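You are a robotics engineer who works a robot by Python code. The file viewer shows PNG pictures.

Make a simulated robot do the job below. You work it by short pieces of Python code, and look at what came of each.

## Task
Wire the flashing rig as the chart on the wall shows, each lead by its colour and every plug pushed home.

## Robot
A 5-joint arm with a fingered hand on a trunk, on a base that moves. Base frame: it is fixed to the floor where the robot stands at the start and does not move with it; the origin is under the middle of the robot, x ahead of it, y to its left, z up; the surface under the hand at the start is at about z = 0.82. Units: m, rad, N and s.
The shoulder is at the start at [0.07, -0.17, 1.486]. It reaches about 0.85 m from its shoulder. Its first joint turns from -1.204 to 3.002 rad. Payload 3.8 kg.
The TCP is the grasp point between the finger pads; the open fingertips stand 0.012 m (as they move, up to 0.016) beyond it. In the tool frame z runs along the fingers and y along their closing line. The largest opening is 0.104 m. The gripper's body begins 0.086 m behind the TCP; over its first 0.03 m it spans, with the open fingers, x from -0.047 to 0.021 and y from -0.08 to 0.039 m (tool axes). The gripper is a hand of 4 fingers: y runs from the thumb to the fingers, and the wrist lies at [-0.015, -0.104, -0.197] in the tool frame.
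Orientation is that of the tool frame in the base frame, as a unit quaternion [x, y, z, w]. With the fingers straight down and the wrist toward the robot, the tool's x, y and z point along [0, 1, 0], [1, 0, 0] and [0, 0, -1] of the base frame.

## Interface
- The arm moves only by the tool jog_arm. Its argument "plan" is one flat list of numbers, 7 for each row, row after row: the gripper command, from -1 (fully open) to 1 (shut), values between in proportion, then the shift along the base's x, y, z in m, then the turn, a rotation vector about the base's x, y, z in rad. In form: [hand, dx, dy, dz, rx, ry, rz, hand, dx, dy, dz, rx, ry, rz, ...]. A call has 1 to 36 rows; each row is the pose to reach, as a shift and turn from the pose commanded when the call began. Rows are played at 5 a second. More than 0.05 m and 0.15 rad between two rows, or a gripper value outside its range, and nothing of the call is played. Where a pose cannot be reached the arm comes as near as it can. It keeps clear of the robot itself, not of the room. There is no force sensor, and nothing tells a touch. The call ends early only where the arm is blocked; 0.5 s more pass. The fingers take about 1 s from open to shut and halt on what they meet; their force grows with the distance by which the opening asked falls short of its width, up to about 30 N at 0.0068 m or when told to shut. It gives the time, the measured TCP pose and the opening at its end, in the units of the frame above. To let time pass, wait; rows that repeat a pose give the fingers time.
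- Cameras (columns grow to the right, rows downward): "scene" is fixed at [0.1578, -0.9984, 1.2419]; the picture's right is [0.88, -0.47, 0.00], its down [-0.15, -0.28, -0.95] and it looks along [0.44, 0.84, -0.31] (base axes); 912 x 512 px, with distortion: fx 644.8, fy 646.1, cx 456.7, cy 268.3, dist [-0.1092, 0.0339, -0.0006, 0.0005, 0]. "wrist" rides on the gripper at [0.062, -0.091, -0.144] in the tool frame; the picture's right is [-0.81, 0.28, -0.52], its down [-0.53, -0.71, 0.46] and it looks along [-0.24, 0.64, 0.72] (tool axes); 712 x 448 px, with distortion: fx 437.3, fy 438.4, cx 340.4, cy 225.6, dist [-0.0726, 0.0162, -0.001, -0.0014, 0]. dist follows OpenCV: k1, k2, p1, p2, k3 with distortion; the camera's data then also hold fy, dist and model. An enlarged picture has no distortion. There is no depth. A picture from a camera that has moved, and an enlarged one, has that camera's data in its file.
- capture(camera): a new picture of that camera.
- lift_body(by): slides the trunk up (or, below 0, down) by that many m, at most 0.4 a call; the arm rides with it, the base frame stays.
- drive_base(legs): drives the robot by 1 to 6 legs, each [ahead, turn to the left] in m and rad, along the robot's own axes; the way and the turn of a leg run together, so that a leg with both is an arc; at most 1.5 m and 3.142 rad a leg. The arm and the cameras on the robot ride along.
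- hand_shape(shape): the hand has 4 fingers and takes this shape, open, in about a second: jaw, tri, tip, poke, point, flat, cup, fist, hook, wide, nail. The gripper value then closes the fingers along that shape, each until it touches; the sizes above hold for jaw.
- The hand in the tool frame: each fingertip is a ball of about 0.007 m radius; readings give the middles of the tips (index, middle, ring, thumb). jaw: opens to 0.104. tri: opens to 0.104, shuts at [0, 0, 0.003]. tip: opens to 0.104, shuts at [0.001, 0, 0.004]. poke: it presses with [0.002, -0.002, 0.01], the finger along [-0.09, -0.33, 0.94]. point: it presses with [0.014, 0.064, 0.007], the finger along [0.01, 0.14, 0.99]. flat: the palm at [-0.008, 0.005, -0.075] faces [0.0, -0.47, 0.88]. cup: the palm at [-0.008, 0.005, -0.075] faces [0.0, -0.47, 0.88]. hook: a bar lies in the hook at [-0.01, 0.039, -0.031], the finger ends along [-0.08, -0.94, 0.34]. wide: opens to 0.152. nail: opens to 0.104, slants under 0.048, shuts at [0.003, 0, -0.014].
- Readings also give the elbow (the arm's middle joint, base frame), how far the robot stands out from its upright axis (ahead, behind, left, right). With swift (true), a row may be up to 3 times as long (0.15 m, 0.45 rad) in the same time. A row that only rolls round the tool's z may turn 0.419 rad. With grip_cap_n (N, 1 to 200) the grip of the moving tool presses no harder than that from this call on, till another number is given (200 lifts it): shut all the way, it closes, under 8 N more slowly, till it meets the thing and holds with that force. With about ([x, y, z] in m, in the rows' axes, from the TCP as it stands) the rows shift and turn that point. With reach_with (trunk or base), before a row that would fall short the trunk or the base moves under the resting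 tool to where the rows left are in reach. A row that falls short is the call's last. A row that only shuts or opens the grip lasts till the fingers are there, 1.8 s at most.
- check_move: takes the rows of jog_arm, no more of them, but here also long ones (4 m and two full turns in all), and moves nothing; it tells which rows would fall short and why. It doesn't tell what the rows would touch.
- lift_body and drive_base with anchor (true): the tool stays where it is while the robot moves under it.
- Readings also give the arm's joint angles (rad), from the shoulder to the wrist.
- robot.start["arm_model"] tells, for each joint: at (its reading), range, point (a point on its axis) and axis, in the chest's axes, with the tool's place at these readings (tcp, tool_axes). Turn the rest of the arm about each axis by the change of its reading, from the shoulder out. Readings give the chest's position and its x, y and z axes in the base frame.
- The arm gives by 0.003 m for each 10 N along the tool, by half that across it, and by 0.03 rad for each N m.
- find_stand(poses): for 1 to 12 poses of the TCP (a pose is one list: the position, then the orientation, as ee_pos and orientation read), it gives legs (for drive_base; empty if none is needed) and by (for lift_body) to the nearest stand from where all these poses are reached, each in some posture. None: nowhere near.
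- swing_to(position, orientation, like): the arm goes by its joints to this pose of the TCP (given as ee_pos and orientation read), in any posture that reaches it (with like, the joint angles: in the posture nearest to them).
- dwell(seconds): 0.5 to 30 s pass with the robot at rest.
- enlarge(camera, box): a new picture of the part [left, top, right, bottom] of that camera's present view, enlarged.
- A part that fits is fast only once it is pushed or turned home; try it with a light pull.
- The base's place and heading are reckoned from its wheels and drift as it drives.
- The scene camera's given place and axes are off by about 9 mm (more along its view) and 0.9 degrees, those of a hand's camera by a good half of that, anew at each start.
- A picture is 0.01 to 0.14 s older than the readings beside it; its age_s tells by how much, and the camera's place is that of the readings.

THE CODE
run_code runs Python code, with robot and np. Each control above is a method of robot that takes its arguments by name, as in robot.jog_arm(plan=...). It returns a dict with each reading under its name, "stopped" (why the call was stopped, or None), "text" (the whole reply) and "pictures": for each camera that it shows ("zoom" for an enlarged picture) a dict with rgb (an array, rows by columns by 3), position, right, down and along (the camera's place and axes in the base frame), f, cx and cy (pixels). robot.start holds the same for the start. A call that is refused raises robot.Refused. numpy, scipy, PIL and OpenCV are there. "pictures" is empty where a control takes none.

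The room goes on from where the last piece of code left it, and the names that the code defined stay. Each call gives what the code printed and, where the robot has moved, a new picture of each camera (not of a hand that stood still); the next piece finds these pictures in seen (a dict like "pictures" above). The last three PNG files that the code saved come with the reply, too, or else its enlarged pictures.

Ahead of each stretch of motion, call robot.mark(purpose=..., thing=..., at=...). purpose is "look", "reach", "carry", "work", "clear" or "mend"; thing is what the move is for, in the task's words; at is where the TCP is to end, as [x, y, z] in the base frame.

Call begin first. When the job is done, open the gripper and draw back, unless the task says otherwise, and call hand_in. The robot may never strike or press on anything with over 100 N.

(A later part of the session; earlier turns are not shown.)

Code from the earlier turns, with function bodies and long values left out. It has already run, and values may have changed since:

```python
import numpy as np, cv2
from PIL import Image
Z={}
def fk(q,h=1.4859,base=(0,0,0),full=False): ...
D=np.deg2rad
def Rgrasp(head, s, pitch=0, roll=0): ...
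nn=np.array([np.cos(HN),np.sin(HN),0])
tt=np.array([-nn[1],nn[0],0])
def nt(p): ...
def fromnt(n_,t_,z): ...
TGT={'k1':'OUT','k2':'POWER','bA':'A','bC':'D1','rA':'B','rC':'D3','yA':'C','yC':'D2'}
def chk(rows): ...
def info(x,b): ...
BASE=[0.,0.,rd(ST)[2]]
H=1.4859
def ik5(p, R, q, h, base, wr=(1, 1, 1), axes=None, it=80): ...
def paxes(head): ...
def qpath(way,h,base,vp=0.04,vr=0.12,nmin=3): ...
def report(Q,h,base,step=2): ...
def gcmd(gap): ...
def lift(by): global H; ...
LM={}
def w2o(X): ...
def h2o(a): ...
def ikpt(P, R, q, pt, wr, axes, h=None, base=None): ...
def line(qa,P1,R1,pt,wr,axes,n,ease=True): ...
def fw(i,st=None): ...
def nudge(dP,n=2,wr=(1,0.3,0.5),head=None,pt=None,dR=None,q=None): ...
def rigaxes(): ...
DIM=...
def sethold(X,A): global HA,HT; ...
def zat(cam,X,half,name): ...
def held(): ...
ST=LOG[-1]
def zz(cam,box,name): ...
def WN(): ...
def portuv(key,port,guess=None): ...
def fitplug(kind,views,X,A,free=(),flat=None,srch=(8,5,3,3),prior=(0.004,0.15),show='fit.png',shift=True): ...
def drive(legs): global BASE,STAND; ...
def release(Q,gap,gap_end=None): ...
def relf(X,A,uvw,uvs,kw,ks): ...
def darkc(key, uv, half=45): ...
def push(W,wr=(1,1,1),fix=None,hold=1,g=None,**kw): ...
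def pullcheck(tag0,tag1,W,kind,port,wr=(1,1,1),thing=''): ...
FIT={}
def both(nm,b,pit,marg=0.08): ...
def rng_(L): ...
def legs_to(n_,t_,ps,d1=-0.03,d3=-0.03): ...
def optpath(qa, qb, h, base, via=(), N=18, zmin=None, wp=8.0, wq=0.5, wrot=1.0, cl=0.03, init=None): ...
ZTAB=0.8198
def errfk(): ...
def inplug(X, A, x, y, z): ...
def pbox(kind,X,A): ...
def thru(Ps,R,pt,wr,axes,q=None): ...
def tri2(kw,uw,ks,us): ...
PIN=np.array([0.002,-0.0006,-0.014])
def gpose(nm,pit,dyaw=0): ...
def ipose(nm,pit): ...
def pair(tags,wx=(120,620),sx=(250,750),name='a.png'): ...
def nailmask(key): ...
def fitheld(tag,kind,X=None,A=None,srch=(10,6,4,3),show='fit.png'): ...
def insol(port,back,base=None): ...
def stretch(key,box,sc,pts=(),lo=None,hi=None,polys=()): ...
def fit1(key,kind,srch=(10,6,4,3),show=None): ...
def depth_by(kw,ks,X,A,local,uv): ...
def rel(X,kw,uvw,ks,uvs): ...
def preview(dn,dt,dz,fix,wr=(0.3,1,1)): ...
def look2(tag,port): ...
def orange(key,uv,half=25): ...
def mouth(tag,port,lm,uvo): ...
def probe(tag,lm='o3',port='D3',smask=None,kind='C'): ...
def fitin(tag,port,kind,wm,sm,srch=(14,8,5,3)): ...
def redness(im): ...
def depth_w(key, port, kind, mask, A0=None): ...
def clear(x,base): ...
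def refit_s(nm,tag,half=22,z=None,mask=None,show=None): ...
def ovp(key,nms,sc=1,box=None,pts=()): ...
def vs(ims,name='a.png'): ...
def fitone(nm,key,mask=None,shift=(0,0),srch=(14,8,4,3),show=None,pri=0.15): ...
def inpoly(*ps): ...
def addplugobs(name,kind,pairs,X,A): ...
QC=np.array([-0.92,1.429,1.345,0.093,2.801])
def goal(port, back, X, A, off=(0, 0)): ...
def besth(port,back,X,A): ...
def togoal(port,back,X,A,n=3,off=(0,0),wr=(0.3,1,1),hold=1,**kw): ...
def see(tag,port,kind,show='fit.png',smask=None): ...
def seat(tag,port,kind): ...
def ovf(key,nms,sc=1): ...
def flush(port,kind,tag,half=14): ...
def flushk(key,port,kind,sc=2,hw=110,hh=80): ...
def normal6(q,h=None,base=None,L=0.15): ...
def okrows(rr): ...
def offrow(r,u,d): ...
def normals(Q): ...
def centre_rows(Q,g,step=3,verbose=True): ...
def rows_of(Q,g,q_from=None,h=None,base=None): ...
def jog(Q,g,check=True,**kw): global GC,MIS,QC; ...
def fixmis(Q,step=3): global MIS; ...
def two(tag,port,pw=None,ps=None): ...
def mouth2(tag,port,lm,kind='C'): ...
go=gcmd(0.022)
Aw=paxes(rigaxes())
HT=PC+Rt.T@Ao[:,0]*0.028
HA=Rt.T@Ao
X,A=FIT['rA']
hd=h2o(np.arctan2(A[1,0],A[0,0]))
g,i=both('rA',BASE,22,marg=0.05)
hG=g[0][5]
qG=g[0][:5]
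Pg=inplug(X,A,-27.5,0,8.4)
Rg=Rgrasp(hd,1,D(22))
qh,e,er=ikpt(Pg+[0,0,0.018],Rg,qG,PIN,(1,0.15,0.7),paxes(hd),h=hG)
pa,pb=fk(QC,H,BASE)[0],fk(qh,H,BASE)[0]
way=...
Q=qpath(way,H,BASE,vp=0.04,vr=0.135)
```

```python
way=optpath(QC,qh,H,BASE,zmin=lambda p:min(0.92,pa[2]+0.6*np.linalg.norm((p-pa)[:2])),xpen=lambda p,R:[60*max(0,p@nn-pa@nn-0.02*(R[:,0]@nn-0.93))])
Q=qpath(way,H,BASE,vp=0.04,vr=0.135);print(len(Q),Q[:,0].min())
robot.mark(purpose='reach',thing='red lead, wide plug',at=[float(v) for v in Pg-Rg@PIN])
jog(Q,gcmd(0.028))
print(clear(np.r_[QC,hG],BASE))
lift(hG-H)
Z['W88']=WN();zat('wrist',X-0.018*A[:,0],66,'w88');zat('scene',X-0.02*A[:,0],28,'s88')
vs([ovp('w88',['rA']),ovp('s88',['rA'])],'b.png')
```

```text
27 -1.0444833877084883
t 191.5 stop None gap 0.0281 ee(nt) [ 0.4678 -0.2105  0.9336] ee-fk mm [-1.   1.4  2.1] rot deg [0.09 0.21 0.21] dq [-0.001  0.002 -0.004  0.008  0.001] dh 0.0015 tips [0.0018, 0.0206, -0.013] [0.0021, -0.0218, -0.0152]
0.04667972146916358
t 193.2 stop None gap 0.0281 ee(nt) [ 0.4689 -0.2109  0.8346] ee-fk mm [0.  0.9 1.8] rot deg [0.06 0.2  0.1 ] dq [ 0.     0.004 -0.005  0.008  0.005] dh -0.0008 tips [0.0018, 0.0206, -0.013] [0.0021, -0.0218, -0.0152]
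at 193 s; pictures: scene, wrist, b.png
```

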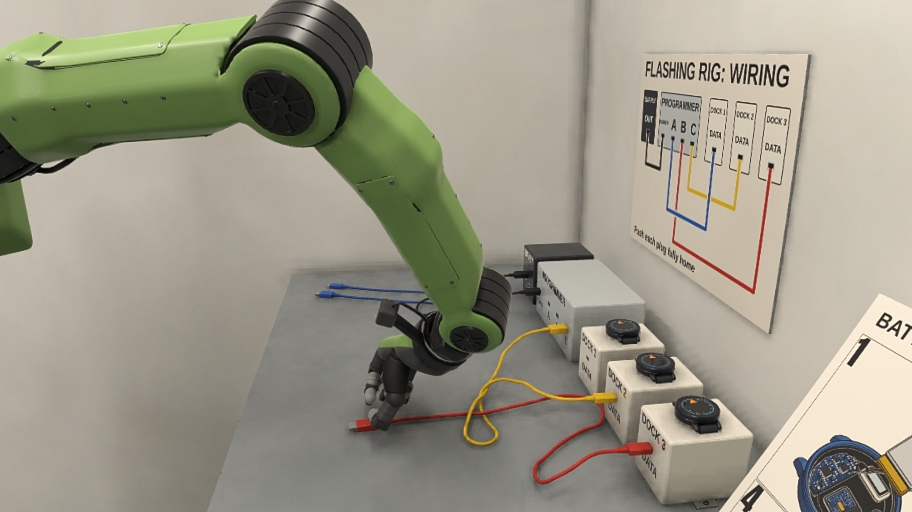

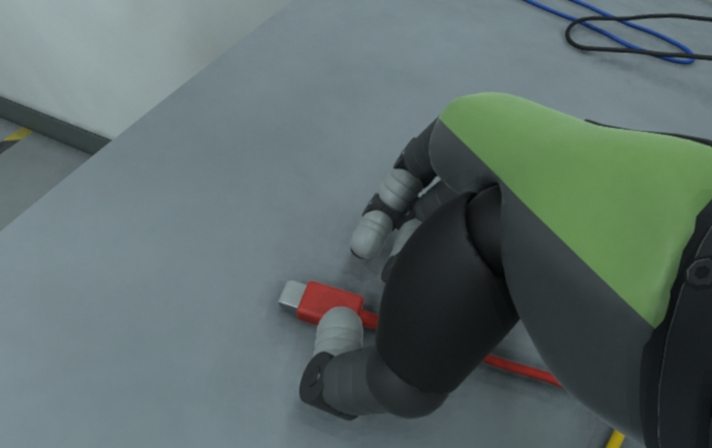

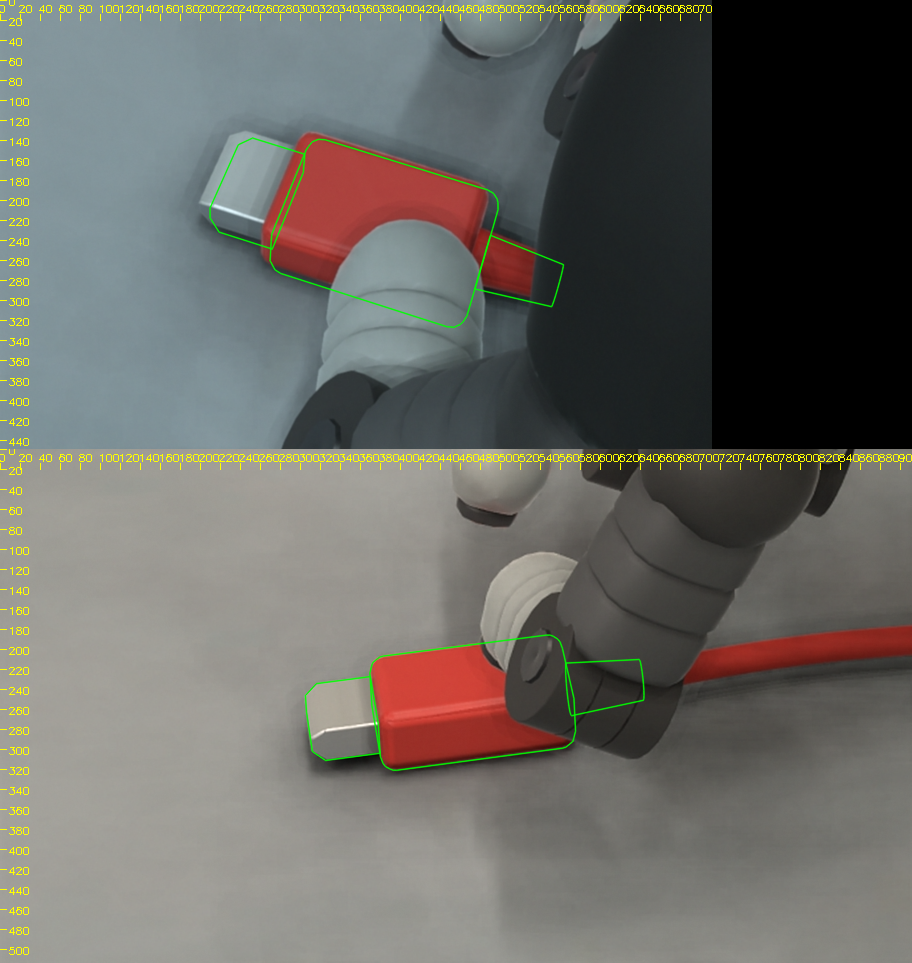

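```python
X,A,_=fitone('rA','w88',mask=nailmask('w88'),shift=(-9,-7),pri=0.02);print(1000*A.T@(X-FIT['rA'][0]));FIT['rA']=(X,A)
E0=errfk()*0.7;print(1000*nt(E0))
Pg=inplug(X,A,-27,0.2,8.2)-E0
Q=line(QC,Pg,Rg,PIN,(1,0.15,0.7),paxes(hd),4)
jog(Q,gcmd(0.028))
Z['W89']=WN();zat('wrist',X-0.018*A[:,0],66,'w89');zat('scene',X-0.02*A[:,0],28,'s89')
vs([ovf('w89',['rA']),ovp('s89',['rA'])],'b.png')
X2,A2,_=fitone('rA','w89',mask=nailmask('w89'));print('tips in plug frame',[np.round(1000*A2.T@(fw(i)-X2),1) for i in (0,3)])
```

```text
fit A n 120 med|r| 0.27 tip [ 0.4463 -0.2127  0.8243] head 186.46 pitch -0.00 roll 0.00 ray miss mm 0.00
[ 1.5294 -0.7278 -0.0027]
[0.2796 0.7569 0.616 ]
end err mm 0.00 rot [-0.   -0.07  0.  ] q [-1.05  1.9   1.53  0.8   1.36]
t 194.4 stop None gap 0.0277 ee(nt) [ 0.4668 -0.2116  0.8134] ee-fk mm [-0.8  0.6 -0.3] rot deg [-0.38  0.4   0.27] dq [-0.005  0.006 -0.005  0.008  0.005] dh -0.0008 tips [0.002, 0.0208, -0.0146] [0.0021, -0.0218, -0.0152]
fit A n 144 med|r| 0.27 tip [ 0.4464 -0.2122  0.8243] head 186.34 pitch -0.01 roll -0.00 ray miss mm 0.00
tips in plug frame [array([-25.9, -20.8,   3.2]), array([-26.4,  21.8,   4. ])]
at 194 s; pictures: scene, wrist, b.png
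```

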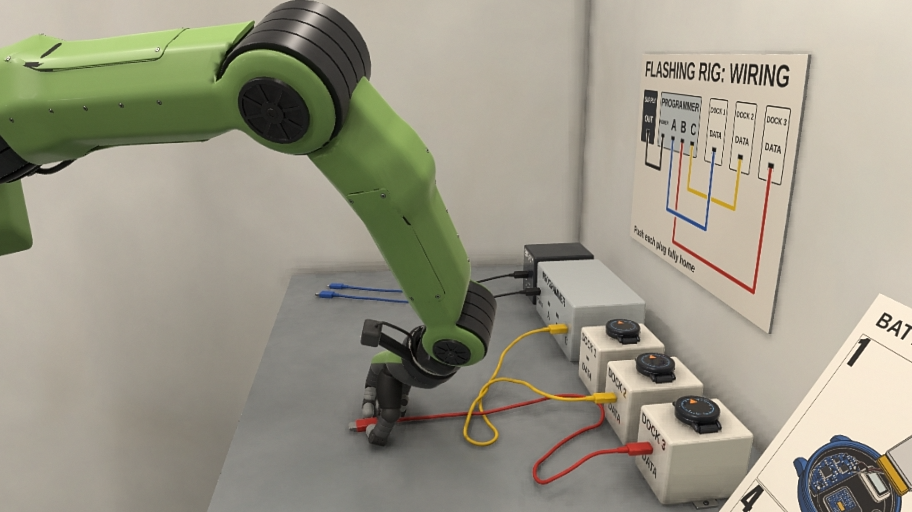

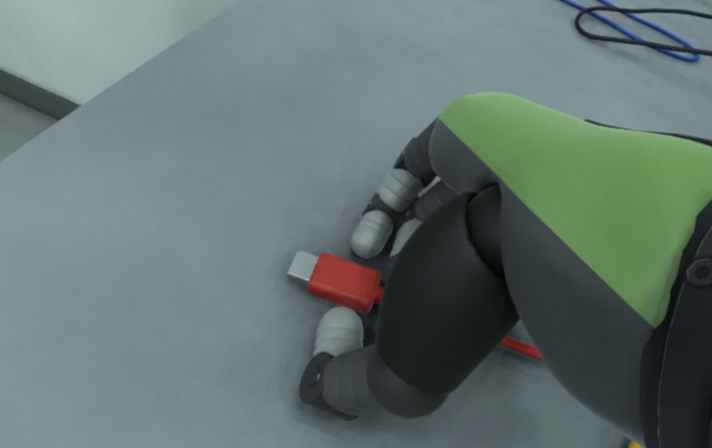

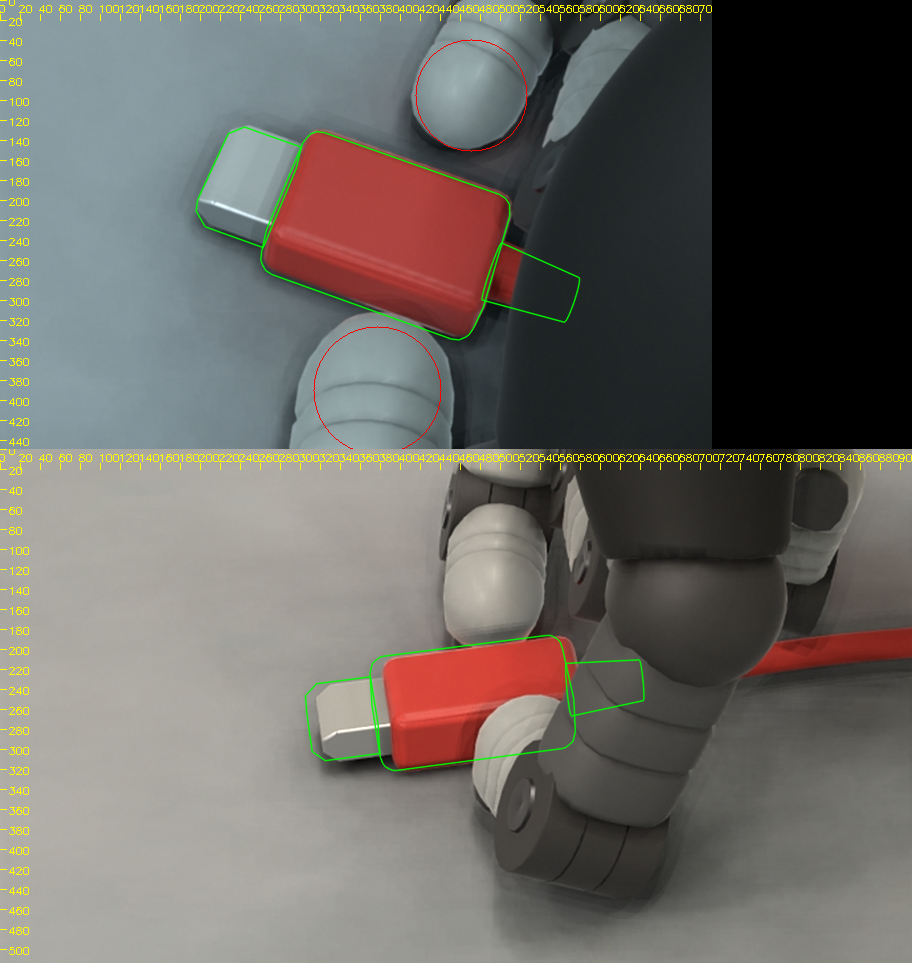

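```python
def pick(nm,tag,X,A,d,gap):
    global HT,HA
    kind=nm[1];Ap=paxes(hd)
    Q1=nudge(Ap@np.array(d)/1000,1,(1,0.15,0.7),hd)
    Q2=nudge(np.array([0,0,0.012]),2,(1,0.15,0.7),hd,q=Q1[-1])
    jog(np.r_[Q1,Q1],[gcmd(gap),1],grip_cap_n=5)
    Z['W'+tag]=WN();zat('wrist',X-0.018*A[:,0],64,'w'+tag)
    Xg,Ag,_=fitplug(kind,{'w'+tag:nailmask('w'+tag)},X,A,flat=ZTAB+DIM[kind]['T']/2000,srch=(12,8,4,3),prior=(0.002,0.1),show='fit.png');sethold(Xg,Ag)
    print('tips in plug frame',[np.round(1000*Ag.T@(fw(i)-Xg),1) for i in (0,3)])
    if abs(ST['finger_gap']-(DIM[kind]['W']-3)/1000)<0.003:
        robot.mark(purpose='carry',thing={'r':'red','b':'blue','y':'yellow'}[nm[0]]+' lead, '+{'A':'wide','C':'narrow'}[kind]+' plug',at=[float(v) for v in w2o(LM[TGT[nm]])-0.04*nn])
        jog(Q2,1,grip_cap_n=5)
        X,A=held();FIT['h'+kind]=held()
        Z['W'+tag+'u']=WN();zat('wrist',X-0.018*A[:,0],64,'w'+tag+'u');zat('scene',X-0.022*A[:,0],26,'s'+tag+'u')
        vs([ovp('w'+tag+'u',['h'+kind]),ovp('s'+tag+'u',['h'+kind])],'b.png')
pick('rA','90',X2,A2,(-0.5,-0.4,-1.0),0.028)
```

```text
end err mm 0.00 rot [ 0.01  0.48 -0.01] q [-1.05  1.9   1.54  0.79  1.36]
end err mm 0.00 rot [-0.05 -3.54  0.05] q [-1.05  1.91  1.5   0.87  1.41]
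t 195.3 stop None gap 0.0159 ee(nt) [ 0.4678 -0.212   0.8137] ee-fk mm [-0.4 -0.2  1.1] rot deg [-0.45  0.39  0.19] dq [-0.004  0.01  -0.007  0.011  0.009] dh -0.0008 tips [0.0044, 0.0138, -0.0135] [0.0025, -0.0169, -0.0143]
fit A n 124 med|r| 0.35 tip [ 0.4462 -0.2133  0.8243] head 186.76 pitch -0.01 roll -0.00 ray miss mm 0.00
HT [ 0.0266 -0.0007 -0.0009] axis [0.9268 0.0002 0.3756]
tips in plug frame [array([-25.3, -14.5,   3.3]), array([-27.3,  16.2,   3.5])]
t 196.2 stop None gap 0.0132 ee(nt) [ 0.4687 -0.2094  0.8272] ee-fk mm [1.4 2.5 2.3] rot deg [-0.14  0.24  0.34] dq [ 0.     0.004 -0.008  0.011  0.004] dh -0.0009 tips [0.0036, 0.0128, -0.0132] [0.0028, -0.0148, -0.0156]
at 196 s; pictures: scene, wrist, fit.png, b.png
```

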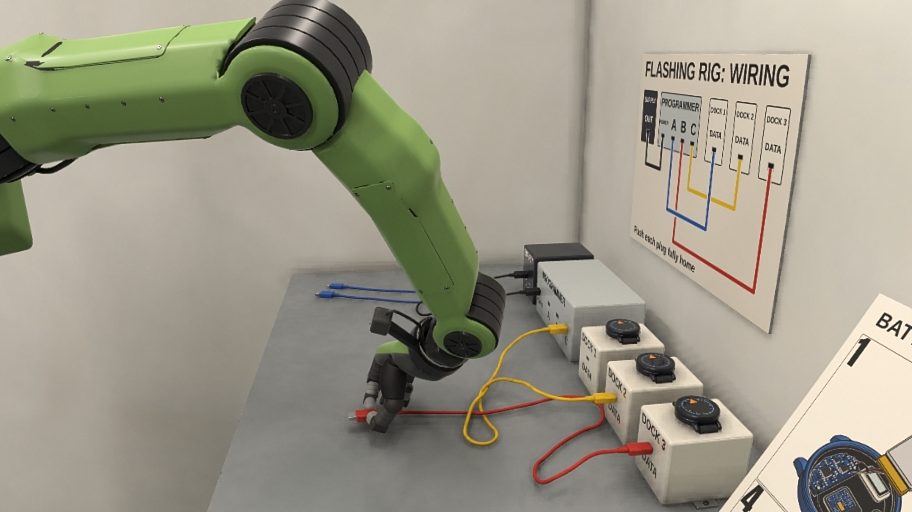

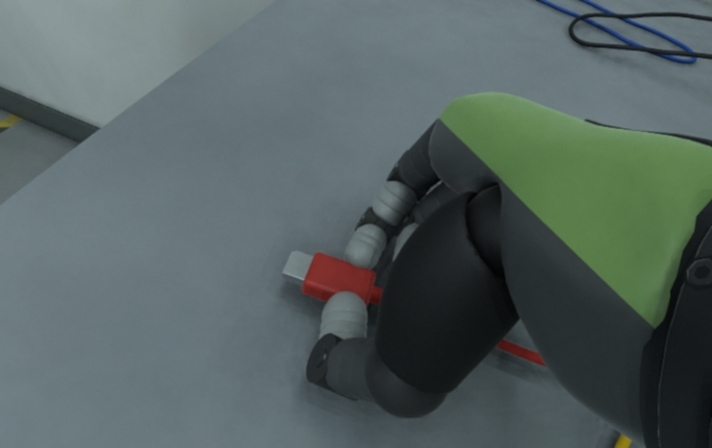

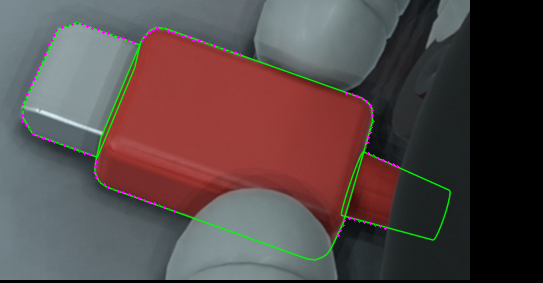

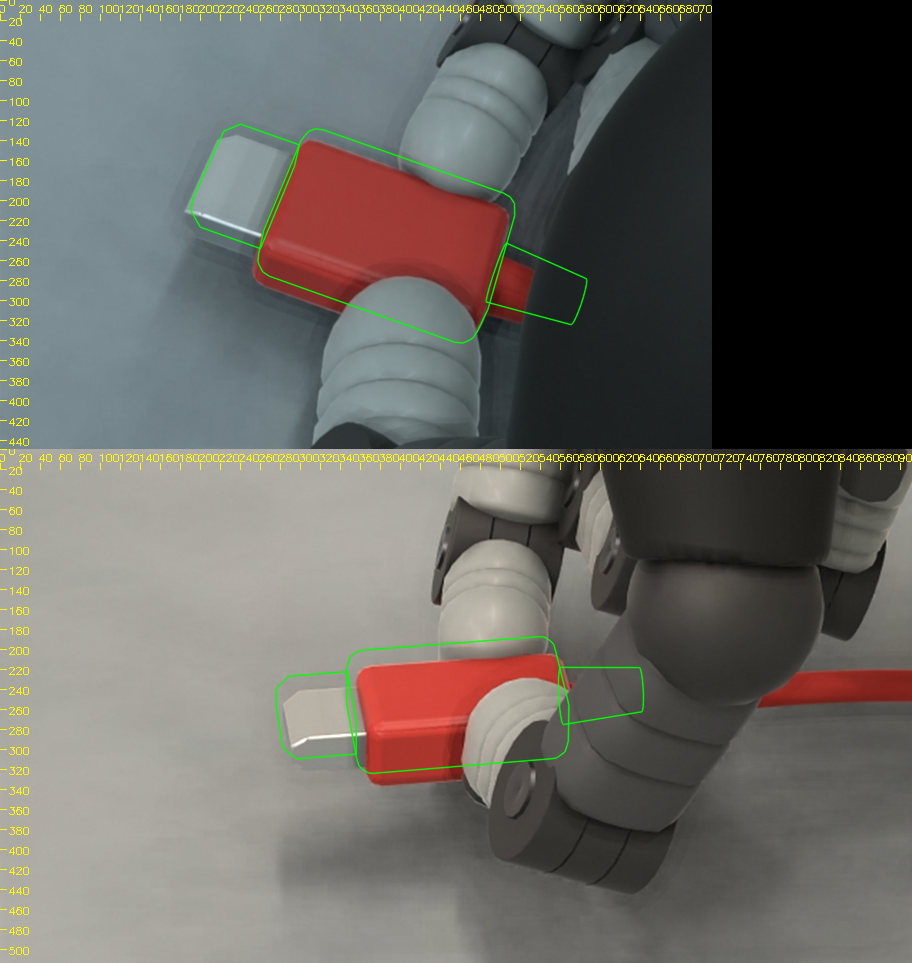

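```python
X,A=held();X,A,_=fitplug('A',{'w90u':nailmask('w90u'),'s90u':lambda p:p[0]<455 or p[1]<215},X+A@[0.0,0.001,-0.001],A,srch=(16,10,5,3),prior=(0.002,0.05),show='fit.png');sethold(X,A)
for psi in (57,58,59,60):
    b=(BASE[0],BASE[1],D(psi));print(psi,[(info(x,b),round(x[5],3)) for x in insol('B',-0.003,b)])
print(H)
zz('scene',[430,340,640,458],'s90c')
Image.fromarray(Z['s90c']['rgb']).save('a.png')
```

```text
fit A n 210 med|r| 0.34 tip [ 0.4476 -0.2122  0.8383] head 187.05 pitch 4.04 roll 2.41 ray miss mm 0.73
HT [ 0.0261 -0.0008 -0.0011] axis [ 0.9317 -0.0046  0.3631]
57 []
58 []
59 [('q=[ 0.59  0.95  0.73 -1.8   2.34] h=1.19 sv=0.103 dn=-1.6 dt=-1.5 dz=0.3 cl=0.03', np.float64(1.194))]
60 [('q=[ 0.58  0.94  0.64 -1.71  2.37] h=1.22 sv=0.097 dn=-1.7 dt=-1.4 dz=0.5 cl=0.03', np.float64(1.221))]
1.201122834909442
at 196 s; pictures: fit.png, a.png
```

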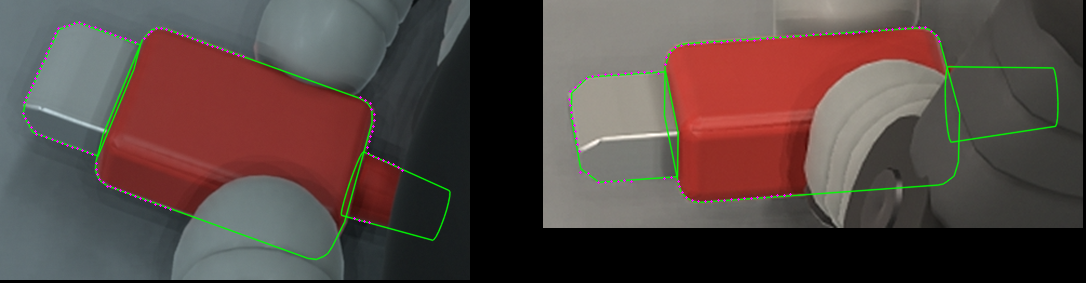

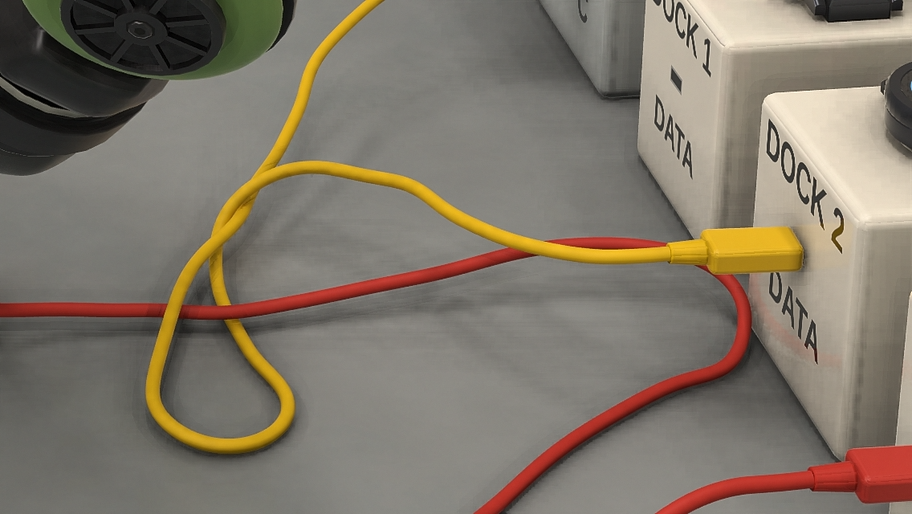

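```python
for psi in (60,61,62):
    b=(BASE[0],BASE[1],D(psi));x=insol('B',-0.003,b)[0];print(psi,info(x,b))
    hn=h2o(rigaxes());Ao=paxes(hn)
    for back in (0.03,0.014,-0.016):
        print('   ',back,ikpt(w2o(LM['B'])+Ao@[-back,0,0],Ao@HA.T,x[:5],HT,(0.3,1,1),Ao,h=x[5],base=b))
for nm in ('bA','bC'):
  for psi in ((60,64,66,68,72) if nm=='bA' else (44,46,48,62,66,70,74)):
    b=(BASE[0],BASE[1],D(psi));g,i=both(nm,b,22);print(nm,psi,'G',[info(x,b) for x in g],'I',[info(x,b) for x in i])
```

```text
60 q=[ 0.58  0.94  0.64 -1.71  2.37] h=1.22 sv=0.097 dn=-1.7 dt=-1.4 dz=0.5 cl=0.03
    0.03 (array([ 0.4579,  0.9162,  0.8373, -1.8903,  2.4119]), np.float64(1.3176368539994936e-05), array([-5.5069,  0.0067, -0.2023]))
    0.014 (array([ 0.5139,  0.9269,  0.7459, -1.8094,  2.3917]), np.float64(7.946671345840724e-06), array([-3.0719,  0.0307, -0.1307]))
    -0.016 (array([ 0.6425,  0.9497,  0.5466, -1.6292,  2.3494]), np.float64(9.28379582100805e-06), array([ 2.767 , -0.1   ,  0.1555]))
61 q=[ 0.58  0.94  0.56 -1.65  2.38] h=1.24 sv=0.093 dn=-1.8 dt=-1.4 dz=0.6 cl=0.03
    0.03 (array([ 0.4516,  0.9092,  0.7723, -1.8383,  2.4299]), np.float64(1.4622694274984267e-05), array([-5.9249,  0.0139, -0.2257]))
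    0.014 (array([ 0.5109,  0.9212,  0.6762, -1.7526,  2.4087]), np.float64(8.994386626967033e-06), array([-3.3223,  0.0409, -0.149 ]))
    -0.016 (array([ 0.6494,  0.9475,  0.4623, -1.557 ,  2.3632]), np.float64(1.1306664214577397e-05), array([ 3.0514, -0.1359,  0.1883]))
62 q=[ 0.59  0.94  0.49 -1.6   2.39] h=1.25 sv=0.090 dn=-1.9 dt=-1.4 dz=0.7 cl=0.03
    0.03 (array([ 0.4484,  0.9072,  0.7151, -1.7967,  2.4421]), np.float64(1.638014893025698e-05), array([-6.3925,  0.0267, -0.2569]))
    0.014 (array([ 0.511 ,  0.9202,  0.6144, -1.7061,  2.42  ]), np.float64(1.0282222990015464e-05), array([-3.6036,  0.056 , -0.1727]))
    -0.016 (array([ 0.6597,  0.9502,  0.3858, -1.4939,  2.3717]), np.float64(1.3679928329652413e-05), array([ 3.3703, -0.1873,  0.2321]))
bA 60 G ['q=[-0.75  2.05  1.83 -0.04  2.43] h=1.11 sv=0.107 dn=0.3 dt=-3.6 dz=3.1 cl=0.03'] I []
bA 64 G ['q=[-0.79  1.9   1.8  -0.07  2.32] h=1.15 sv=0.103 dn=-0.5 dt=4.8 dz=-4.7 cl=0.03'] I []
bA 66 G ['q=[-0.81  1.83  1.78 -0.07  2.27] h=1.16 sv=0.102 dn=-0.6 dt=5.8 dz=-6.0 cl=0.03'] I ['q=[ 0.69  1.02  0.52 -1.69  2.35] h=1.18 sv=0.104 dn=-1.9 dt=-1.5 dz=0.3 cl=0.03']
bA 68 G ['q=[-0.82  1.75  1.75 -0.07  2.23] h=1.18 sv=0.100 dn=-0.7 dt=7.4 dz=-7.9 cl=0.03'] I ['q=[ 0.7   1.03  0.38 -1.58  2.37] h=1.21 sv=0.099 dn=-2.1 dt=-1.4 dz=0.6 cl=0.03']
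bA 72 G ['q=[-0.83  1.61  1.69 -0.06  2.14] h=1.22 sv=0.099 dn=-0.8 dt=9.2 dz=-10.2 cl=0.03'] I ['q=[ 0.73  1.08  0.19 -1.45  2.36] h=1.22 sv=0.100 dn=2.4 dt=1.2 dz=-0.8 cl=0.03']
bC 44 G [] I ['q=[ 0.44  0.82  0.81 -1.58  2.34] h=1.29 sv=0.088 dn=-1.3 dt=-1.1 dz=0.6 cl=0.03']
bC 46 G [] I ['q=[ 0.44  0.81  0.67 -1.46  2.37] h=1.32 sv=0.078 dn=-1.5 dt=-1.1 dz=0.8 cl=0.03']
bC 48 G [] I ['q=[ 0.45  0.82  0.54 -1.36  2.39] h=1.34 sv=0.070 dn=-1.8 dt=-1.0 dz=1.1 cl=0.03']
bC 62 G ['q=[-0.76  2.13  1.72  0.01  2.58] h=1.08 sv=0.105 dn=-0.0 dt=-2.5 dz=2.2 cl=0.03'] I []
bC 66 G ['q=[-0.8   1.99  1.7  -0.03  2.48] h=1.12 sv=0.103 dn=-0.0 dt=3.1 dz=-3.1 cl=0.03'] I []
bC 70 G ['q=[-0.82  1.84  1.66 -0.05  2.39] h=1.16 sv=0.099 dn=-0.0 dt=4.4 dz=-4.6 cl=0.03'] I []
bC 74 G ['q=[-0.83  1.7   1.62 -0.05  2.3 ] h=1.19 sv=0.096 dn=-0.0 dt=7.1 dz=-7.7 cl=0.03'] I []
at 196 s; pictures: none, as the robot has not moved
```

```python
bB=(BASE[0],BASE[1],D(59.4));x=insol('B',-0.003,bB)[0];print(info(x,bB),x[5])
qi,e,er=ikpt(w2o(LM['B'])+Ao@[-0.016,0,0.001],Ao@HA.T,x[:5],HT,(0.3,1,1),Ao,base=bB);print(qi,er)
def polar(p): v=p[:2]-np.array(BASE[:2]);return np.linalg.norm(v)
pa=fk(QC,H,BASE)[0];pb=fk(qi,H,BASE)[0]
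way=optpath(QC,qi,H,BASE,zmin=lambda p:min(0.90,pa[2]+0.9*np.linalg.norm((p-pa)[:2]),pb[2]+0.45*np.linalg.norm((p-pb)[:2])),xpen=lambda p,R:[60*max(0,polar(p)-polar(pb)-0.002)],cl=-1,N=20)
for k,q in enumerate(way):
    p,R_=fk(q,H,BASE);p2,R2=fk(q,H,bB);print(k,np.round(q,2),np.round(nt(p),3),'%.0f'%np.rad2deg(np.arctan2(R_[:,0]@tt,R_[:,0]@nn)),'| after',np.round(nt(p2),3),'%.0f'%np.rad2deg(np.arctan2(R2[:,0]@tt,R2[:,0]@nn)),'cl %.3f %.3f'%(clear(np.r_[q,H],BASE),clear(np.r_[q,H],bB)),'pitch %.0f'%np.rad2deg(np.arcsin((R_@HA)[2,0])))
```

```text
q=[ 0.58  0.95  0.69 -1.76  2.35] h=1.21 sv=0.101 dn=-1.6 dt=-1.4 dz=0.4 cl=0.03 1.2066363059023086
[ 0.5117  0.94    0.8215 -1.8801  2.3721] [-3.485   0.0289 -0.144 ]
0 [-1.05  1.91  1.5   0.87  1.41] [ 0.467 -0.212  0.825] -173 | after [0.395 0.069 0.825] -140 cl 0.040 0.040 pitch 4
1 [-0.95  1.85  1.44  0.93  1.54] [ 0.497 -0.203  0.854] 180 | after [0.416 0.092 0.854] -147 cl 0.068 0.068 pitch 6
2 [-0.85  1.8   1.38  0.96  1.67] [ 0.528 -0.196  0.881] 172 | after [0.438 0.115 0.881] -155 cl 0.094 0.094 pitch 7
3 [-0.77  1.76  1.34  0.92  1.79] [ 0.56  -0.19   0.899] 164 | after [0.461 0.138 0.899] -163 cl 0.111 0.111 pitch 8
4 [-0.71  1.71  1.33  0.81  1.89] [ 0.592 -0.185  0.907] 155 | after [0.486 0.159 0.907] -172 cl 0.098 0.119 pitch 8
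5 [-0.66  1.68  1.33  0.67  1.98] [ 0.623 -0.183  0.908] 145 | after [0.511 0.178 0.908] 178 cl 0.079 0.121 pitch 7
6 [-0.62  1.64  1.36  0.49  2.05] [ 0.653 -0.182  0.906] 135 | after [0.536 0.194 0.906] 168 cl 0.062 0.119 pitch 7
7 [-0.59  1.61  1.4   0.28  2.11] [ 0.68  -0.184  0.903] 125 | after [0.56  0.207 0.903] 158 cl 0.048 0.117 pitch 6
8 [-0.56  1.57  1.46  0.05  2.17] [ 0.704 -0.19   0.901] 115 | after [0.582 0.215 0.901] 148 cl 0.039 0.114 pitch 6
9 [-0.53  1.53  1.53 -0.2   2.21] [ 0.721 -0.201  0.9  ] 105 | after [0.603 0.216 0.9  ] 137 cl 0.036 0.108 pitch 6
10 [-0.49  1.47  1.59 -0.46  2.24] [ 0.732 -0.216  0.9  ] 94 | after [0.62  0.209 0.9  ] 127 cl 0.036 0.102 pitch 7
11 [-0.43  1.4   1.65 -0.71  2.25] [ 0.737 -0.237  0.9  ] 83 | after [0.636 0.194 0.9  ] 116 cl 0.040 0.099 pitch 8
12 [-0.36  1.32  1.69 -0.94  2.25] [ 0.738 -0.26   0.9  ] 72 | after [0.649 0.175 0.9  ] 105 cl 0.047 0.098 pitch 9
13 [-0.28  1.24  1.7  -1.16  2.24] [ 0.737 -0.285  0.901] 60 | after [0.661 0.154 0.901] 93 cl 0.054 0.097 pitch 11
14 [-0.19  1.17  1.68 -1.35  2.24] [ 0.733 -0.31   0.901] 47 | after [0.672 0.13  0.901] 80 cl 0.061 0.096 pitch 11
15 [-0.08  1.11  1.63 -1.53  2.24] [ 0.729 -0.336  0.9  ] 34 | after [0.682 0.107 0.9  ] 67 cl 0.056 0.093 pitch 11
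16 [ 0.02  1.05  1.54 -1.67  2.24] [ 0.724 -0.361  0.896] 20 | after [0.692 0.083 0.896] 53 cl 0.059 0.088 pitch 10
17 [ 0.13  1.01  1.42 -1.78  2.26] [ 0.719 -0.384  0.888] 7 | after [0.7   0.061 0.888] 40 cl 0.068 0.081 pitch 8
18 [ 0.25  0.97  1.25 -1.85  2.29] [ 0.713 -0.405  0.878] -6 | after [0.707 0.039 0.878] 27 cl 0.066 0.071 pitch 6
19 [ 0.37  0.95  1.06 -1.88  2.33] [ 0.706 -0.427  0.867] -19 | after [0.712 0.018 0.867] 14 cl 0.056 0.061 pitch 3
20 [ 0.51  0.94  0.82 -1.88  2.37] [ 0.698 -0.448  0.856] -31 | after [ 0.717 -0.004  0.856] 2 cl 0.039 0.051 pitch -0
at 196 s; pictures: none, as the robot has not moved
```

```python
def desc(q,b):
    p,R_=fk(q,H,b);Ah=R_@HA;return '%s head %.0f pitch %.0f roll %.0f cl %.3f'%(np.round(nt(p),3),np.rad2deg(np.arctan2(Ah[:,0]@tt,Ah[:,0]@nn)),np.rad2deg(np.arcsin(Ah[2,0])),np.rad2deg(np.arcsin(Ah[2,1])),clear(np.r_[q,H],b))
for n_,t_,hh in ((0.55,-0.27,110),(0.57,-0.28,100),(0.59,-0.29,90),(0.57,-0.28,120),(0.6,-0.3,75),(0.62,-0.31,65)):
    Am=paxes(h2o(rigaxes())+D(hh));qm,e,er=ik5(fromnt(n_,t_,0.895),Am@HA.T,way[8],H,BASE,(0.6,0.6,1),Am)
    print(np.round(qm,2),'%.1f'%(1000*e),desc(qm,BASE),'|',desc(qm,bB))
```

```text
[-0.75  1.5   1.09  1.19  2.43] 0.7 [ 0.551 -0.27   0.895] head 122 pitch 40 roll 13 cl 0.015 | [0.497 0.065 0.895] head 154 pitch 40 roll 13 cl 0.061
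[-0.77  1.51  1.05  1.16  2.58] 0.8 [ 0.571 -0.28   0.895] head 109 pitch 39 roll 20 cl 0.014 | [0.519 0.068 0.895] head 142 pitch 39 roll 20 cl 0.059
[-0.79  1.54  1.01  1.12  2.74] 0.8 [ 0.591 -0.29   0.895] head 97 pitch 36 roll 27 cl 0.008 | [0.541 0.07  0.895] head 130 pitch 36 roll 27 cl 0.058
[-0.76  1.54  1.05  1.17  2.29] 0.5 [ 0.57  -0.28   0.895] head 130 pitch 32 roll 8 cl 0.014 | [0.519 0.068 0.895] head 162 pitch 32 roll 8 cl 0.076
[-0.83  1.56  0.97  1.12  2.9 ] 3.4 [ 0.599 -0.302  0.892] head 86 pitch 34 roll 35 cl 0.004 | [0.554 0.065 0.892] head 119 pitch 34 roll 35 cl 0.052
[-0.85  1.57  0.94  1.08  2.9 ] 10.0 [ 0.614 -0.315  0.888] head 85 pitch 31 roll 34 cl -0.001 | [0.575 0.062 0.888] head 118 pitch 31 roll 34 cl 0.054
at 196 s; pictures: none, as the robot has not moved
```

```python
for n_,t_,hh in ((0.57,-0.28,100),(0.59,-0.29,90),(0.6,-0.3,75),(0.62,-0.31,65),(0.64,-0.30,75),(0.66,-0.31,65),(0.64,-0.33,55)):
    Am=paxes(h2o(rigaxes())+D(hh));qm,e,er=ik5(fromnt(n_,t_,0.895),Am@HA.T,np.array([-0.6,1.3,2.0,-1.3,2.2]),H,BASE,(0.6,0.6,1),Am)
    print(np.round(qm,2),'%.1f'%(1000*e),desc(qm,BASE),'|',desc(qm,bB))
```

```text
[-0.8   1.59  2.26 -1.2   2.11] 101.9 [ 0.535 -0.195  0.85 ] head 92 pitch -17 roll -12 cl 0.078 | [0.443 0.12  0.85 ] head 125 pitch -17 roll -12 cl 0.078
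[-0.76  1.53  2.2  -1.12  2.22] 116.7 [ 0.549 -0.194  0.843] head 86 pitch -9 roll -11 cl 0.068 | [0.454 0.129 0.843] head 119 pitch -9 roll -11 cl 0.068
[-0.82  1.59  2.18 -1.17  2.5 ] 116.0 [ 0.559 -0.204  0.844] head 77 pitch -3 roll -10 cl 0.065 | [0.468 0.125 0.844] head 110 pitch -3 roll -10 cl 0.065
[-0.71  1.5   2.1  -1.61  2.39] 6.2 [ 0.618 -0.305  0.892] head 53 pitch -8 roll -29 cl 0.103 | [0.573 0.073 0.892] head 86 pitch -8 roll -29 cl 0.103
[-0.78  1.6   2.06 -1.07  2.5 ] 107.3 [ 0.601 -0.211  0.849] head 76 pitch -2 roll -12 cl 0.068 | [0.508 0.142 0.849] head 109 pitch -2 roll -12 cl 0.068
[-0.69  1.48  1.99 -1.06  2.5 ] 102.5 [ 0.625 -0.224  0.851] head 69 pitch 5 roll -11 cl 0.066 | [0.535 0.144 0.851] head 102 pitch 5 roll -11 cl 0.066
[-0.69  1.47  2.02 -1.59  2.5 ] 5.2 [ 0.639 -0.326  0.892] head 47 pitch -2 roll -29 cl 0.099 | [0.601 0.066 0.892] head 80 pitch -2 roll -29 cl 0.099
at 196 s; pictures: none, as the robot has not moved
```

```python
p15,R15=fk(way[15],H,BASE);o=np.array([BASE[0],BASE[1],0]);v=p15-o;v[2]=0;v*=0.745/np.linalg.norm(v)
qm,e,er=ik5(o+v+[0,0,0.905],R15,way[15],H,BASE,(1,1,1));print(np.round(qm,2),e,er);print(desc(qm,BASE),'|',desc(qm,bB))
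pm=fk(qm,H,BASE)[0]
w1=optpath(QC,qm,H,BASE,zmin=lambda p:min(0.905,pa[2]+0.9*np.linalg.norm((p-pa)[:2])),xpen=lambda p,R:[60*max(0,p@nn-pm@nn-0.002)])
Q=qpath(w1,H,BASE,vp=0.025,vr=0.10)
for k in range(0,len(Q),3): print(k,np.round(Q[k],2),desc(Q[k],BASE))
for psi in np.linspace(27,59.4,6): print(round(psi),desc(qm,(BASE[0],BASE[1],D(psi))))
print(len(Q));fixmis(Q,4);print(chk(rows_of(Q,1)))
```

```text
[-0.2   1.15  1.81 -1.67  2.35] 4.235758628216898e-05 [-1.681  -0.5549 -0.8218]
[ 0.687 -0.328  0.905] head 26 pitch 12 roll -17 cl 0.058 | [0.643 0.09  0.905] head 59 pitch 12 roll -17 cl 0.112
0 [-1.03  1.9   1.49  0.88  1.44] [ 0.472 -0.209  0.831] head -174 pitch 4 roll 2 cl 0.046
3 [-0.87  1.83  1.43  0.92  1.67] [ 0.514 -0.187  0.875] head 173 pitch 7 roll -1 cl 0.088
6 [-0.73  1.77  1.41  0.8   1.89] [ 0.564 -0.164  0.906] head 157 pitch 9 roll -4 cl 0.118
9 [-0.66  1.72  1.46  0.53  2.04] [ 0.608 -0.148  0.91 ] head 140 pitch 8 roll -6 cl 0.092
12 [-0.62  1.67  1.55  0.19  2.14] [ 0.645 -0.141  0.906] head 124 pitch 6 roll -9 cl 0.074
15 [-0.58  1.63  1.66 -0.18  2.22] [ 0.671 -0.146  0.905] head 108 pitch 5 roll -12 cl 0.067
18 [-0.55  1.56  1.78 -0.55  2.28] [ 0.685 -0.166  0.905] head 92 pitch 5 roll -15 cl 0.071
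21 [-0.51  1.47  1.86 -0.9   2.32] [ 0.688 -0.2    0.905] head 76 pitch 7 roll -18 cl 0.081
24 [-0.43  1.35  1.9  -1.2   2.33] [ 0.689 -0.242  0.905] head 60 pitch 9 roll -19 cl 0.092
27 [-0.33  1.24  1.88 -1.46  2.34] [ 0.688 -0.285  0.905] head 43 pitch 11 roll -18 cl 0.078
30 [-0.22  1.16  1.82 -1.65  2.35] [ 0.687 -0.323  0.905] head 28 pitch 11 roll -17 cl 0.059
27 [ 0.687 -0.323  0.905] head 26 pitch 12 roll -17 cl 0.059
33 [ 0.697 -0.24   0.905] head 33 pitch 12 roll -17 cl 0.087
40 [ 0.698 -0.155  0.905] head 39 pitch 12 roll -17 cl 0.093
46 [ 0.689 -0.072  0.905] head 46 pitch 12 roll -17 cl 0.099
53 [0.67  0.011 0.905] head 52 pitch 12 roll -17 cl 0.112
59 [0.643 0.09  0.905] head 59 pitch 12 roll -17 cl 0.112
32
centres {0: -0.25, 4: 0.25, 8: 1.0, 12: -0.25, 16: -1.25, 20: -1.5, 24: 1.0, 28: 1.5, 31: 2.75} widths [4.0, 4.5, 4.0, 5.0, 5.5, 5.0, 5.5, 4.5, 8.0]
MIS [ 0.2106 -1.799   0.1797] [-0.4801  0.2096  0.3914] resid [-0.03 -0.04  0.55 -0.25 -0.01  0.03 -0.24 -0.29  0.9 ]
every row is in reach
at 196 s; pictures: scene, wrist
```

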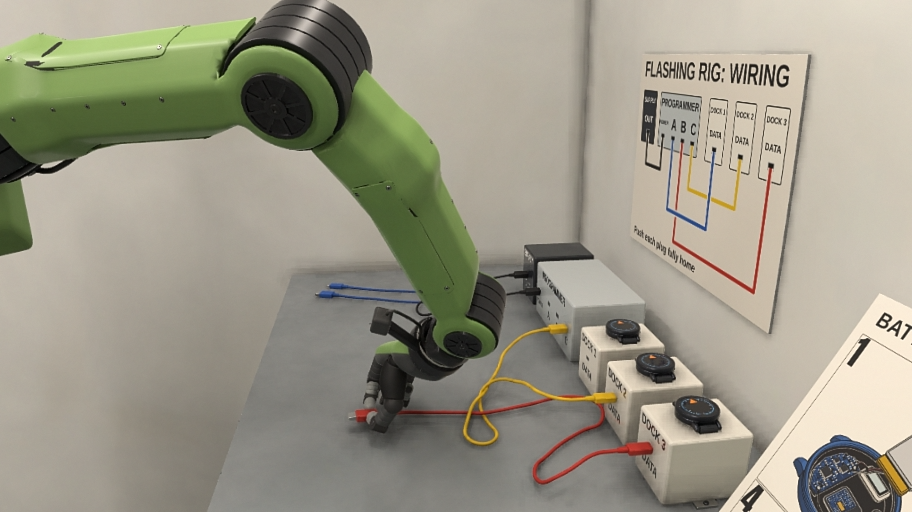

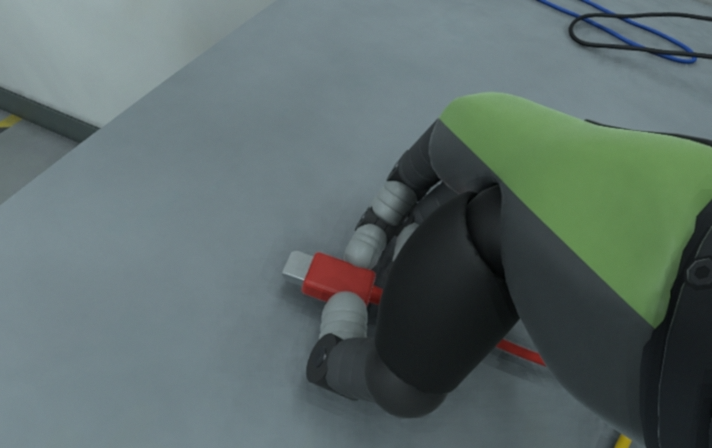

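```python
robot.mark(purpose='carry',thing='red lead, wide plug',at=[float(v) for v in fk(qi,H,bB)[0]])
jog(Q,1,grip_cap_n=12)
Z['W91']=WN();X,A=held();FIT['hA']=held();zat('wrist',X-0.018*A[:,0],64,'w91');vs([ovp('w91',['hA'])],'b.png')
```

```text
t 203.1 stop None gap 0.0118 ee(nt) [ 0.6846 -0.3254  0.9066] ee-fk mm [-2.   2.6  1.6] rot deg [-0.04  0.01  0.06] dq [ 0.003  0.     0.003 -0.003 -0.003] dh -0.0004 tips [0.0036, 0.0128, -0.0132] [0.0036, -0.0147, -0.0147]
at 203 s; pictures: scene, wrist, b.png
```

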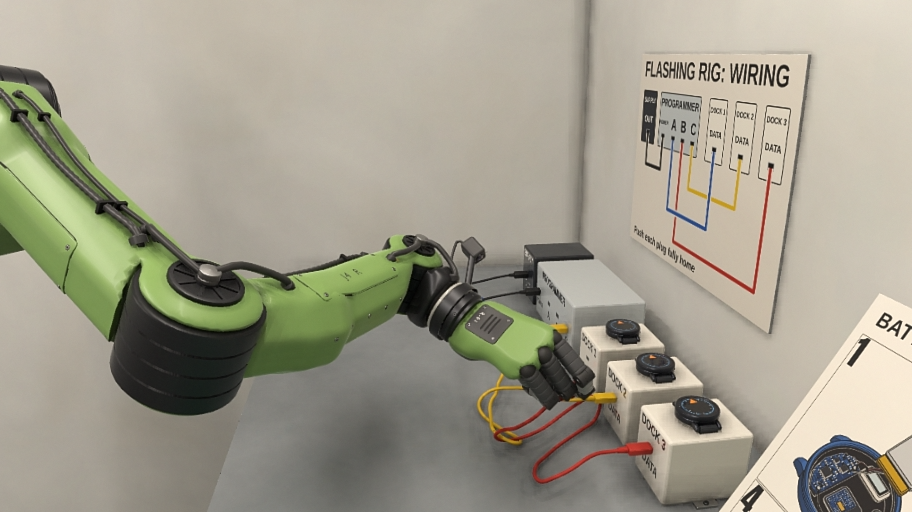

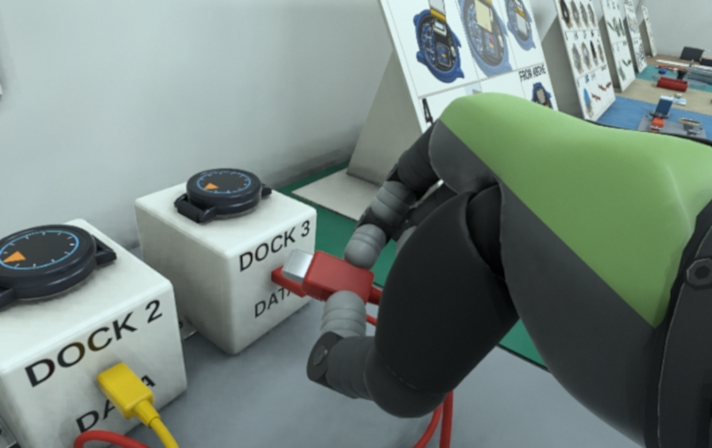

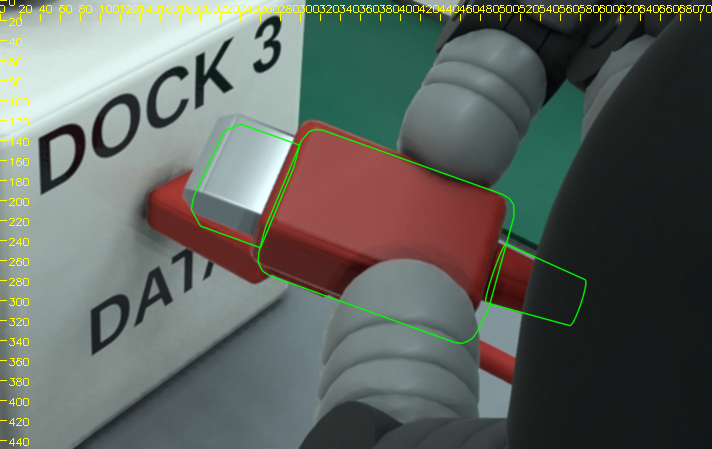

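```python
drive([[0,D(59.4)-BASE[2]]])
Z['W92']=WN();X,A=held();FIT['hA']=held();zat('wrist',X-0.018*A[:,0],64,'w92')
for p_ in 'AB': print(p_,portuv('W92',p_))
zz('scene',[400,270,680,428],'s92c')
vs([ovp('w92',['hA']),Z['s92c']['rgb']],'b.png')
```

```text
base [-0.0467 -0.1926] 58.76897646412484 [0.447, 0.272, 0.309, 0.667]
t 205.3 stop None gap 0.0118 ee(nt) [0.6456 0.0837 0.9072] ee-fk mm [0.5 0.1 2.2] rot deg [-0.12 -0.17  0.02] dq [ 0.     0.002  0.003 -0.003  0.   ] dh -0.0004 tips [0.0036, 0.0128, -0.0132] [0.0011, -0.0157, -0.0149]
A [329.5919 237.7223]
B [393.3145 229.825 ]
at 205 s; pictures: scene, wrist, b.png
```

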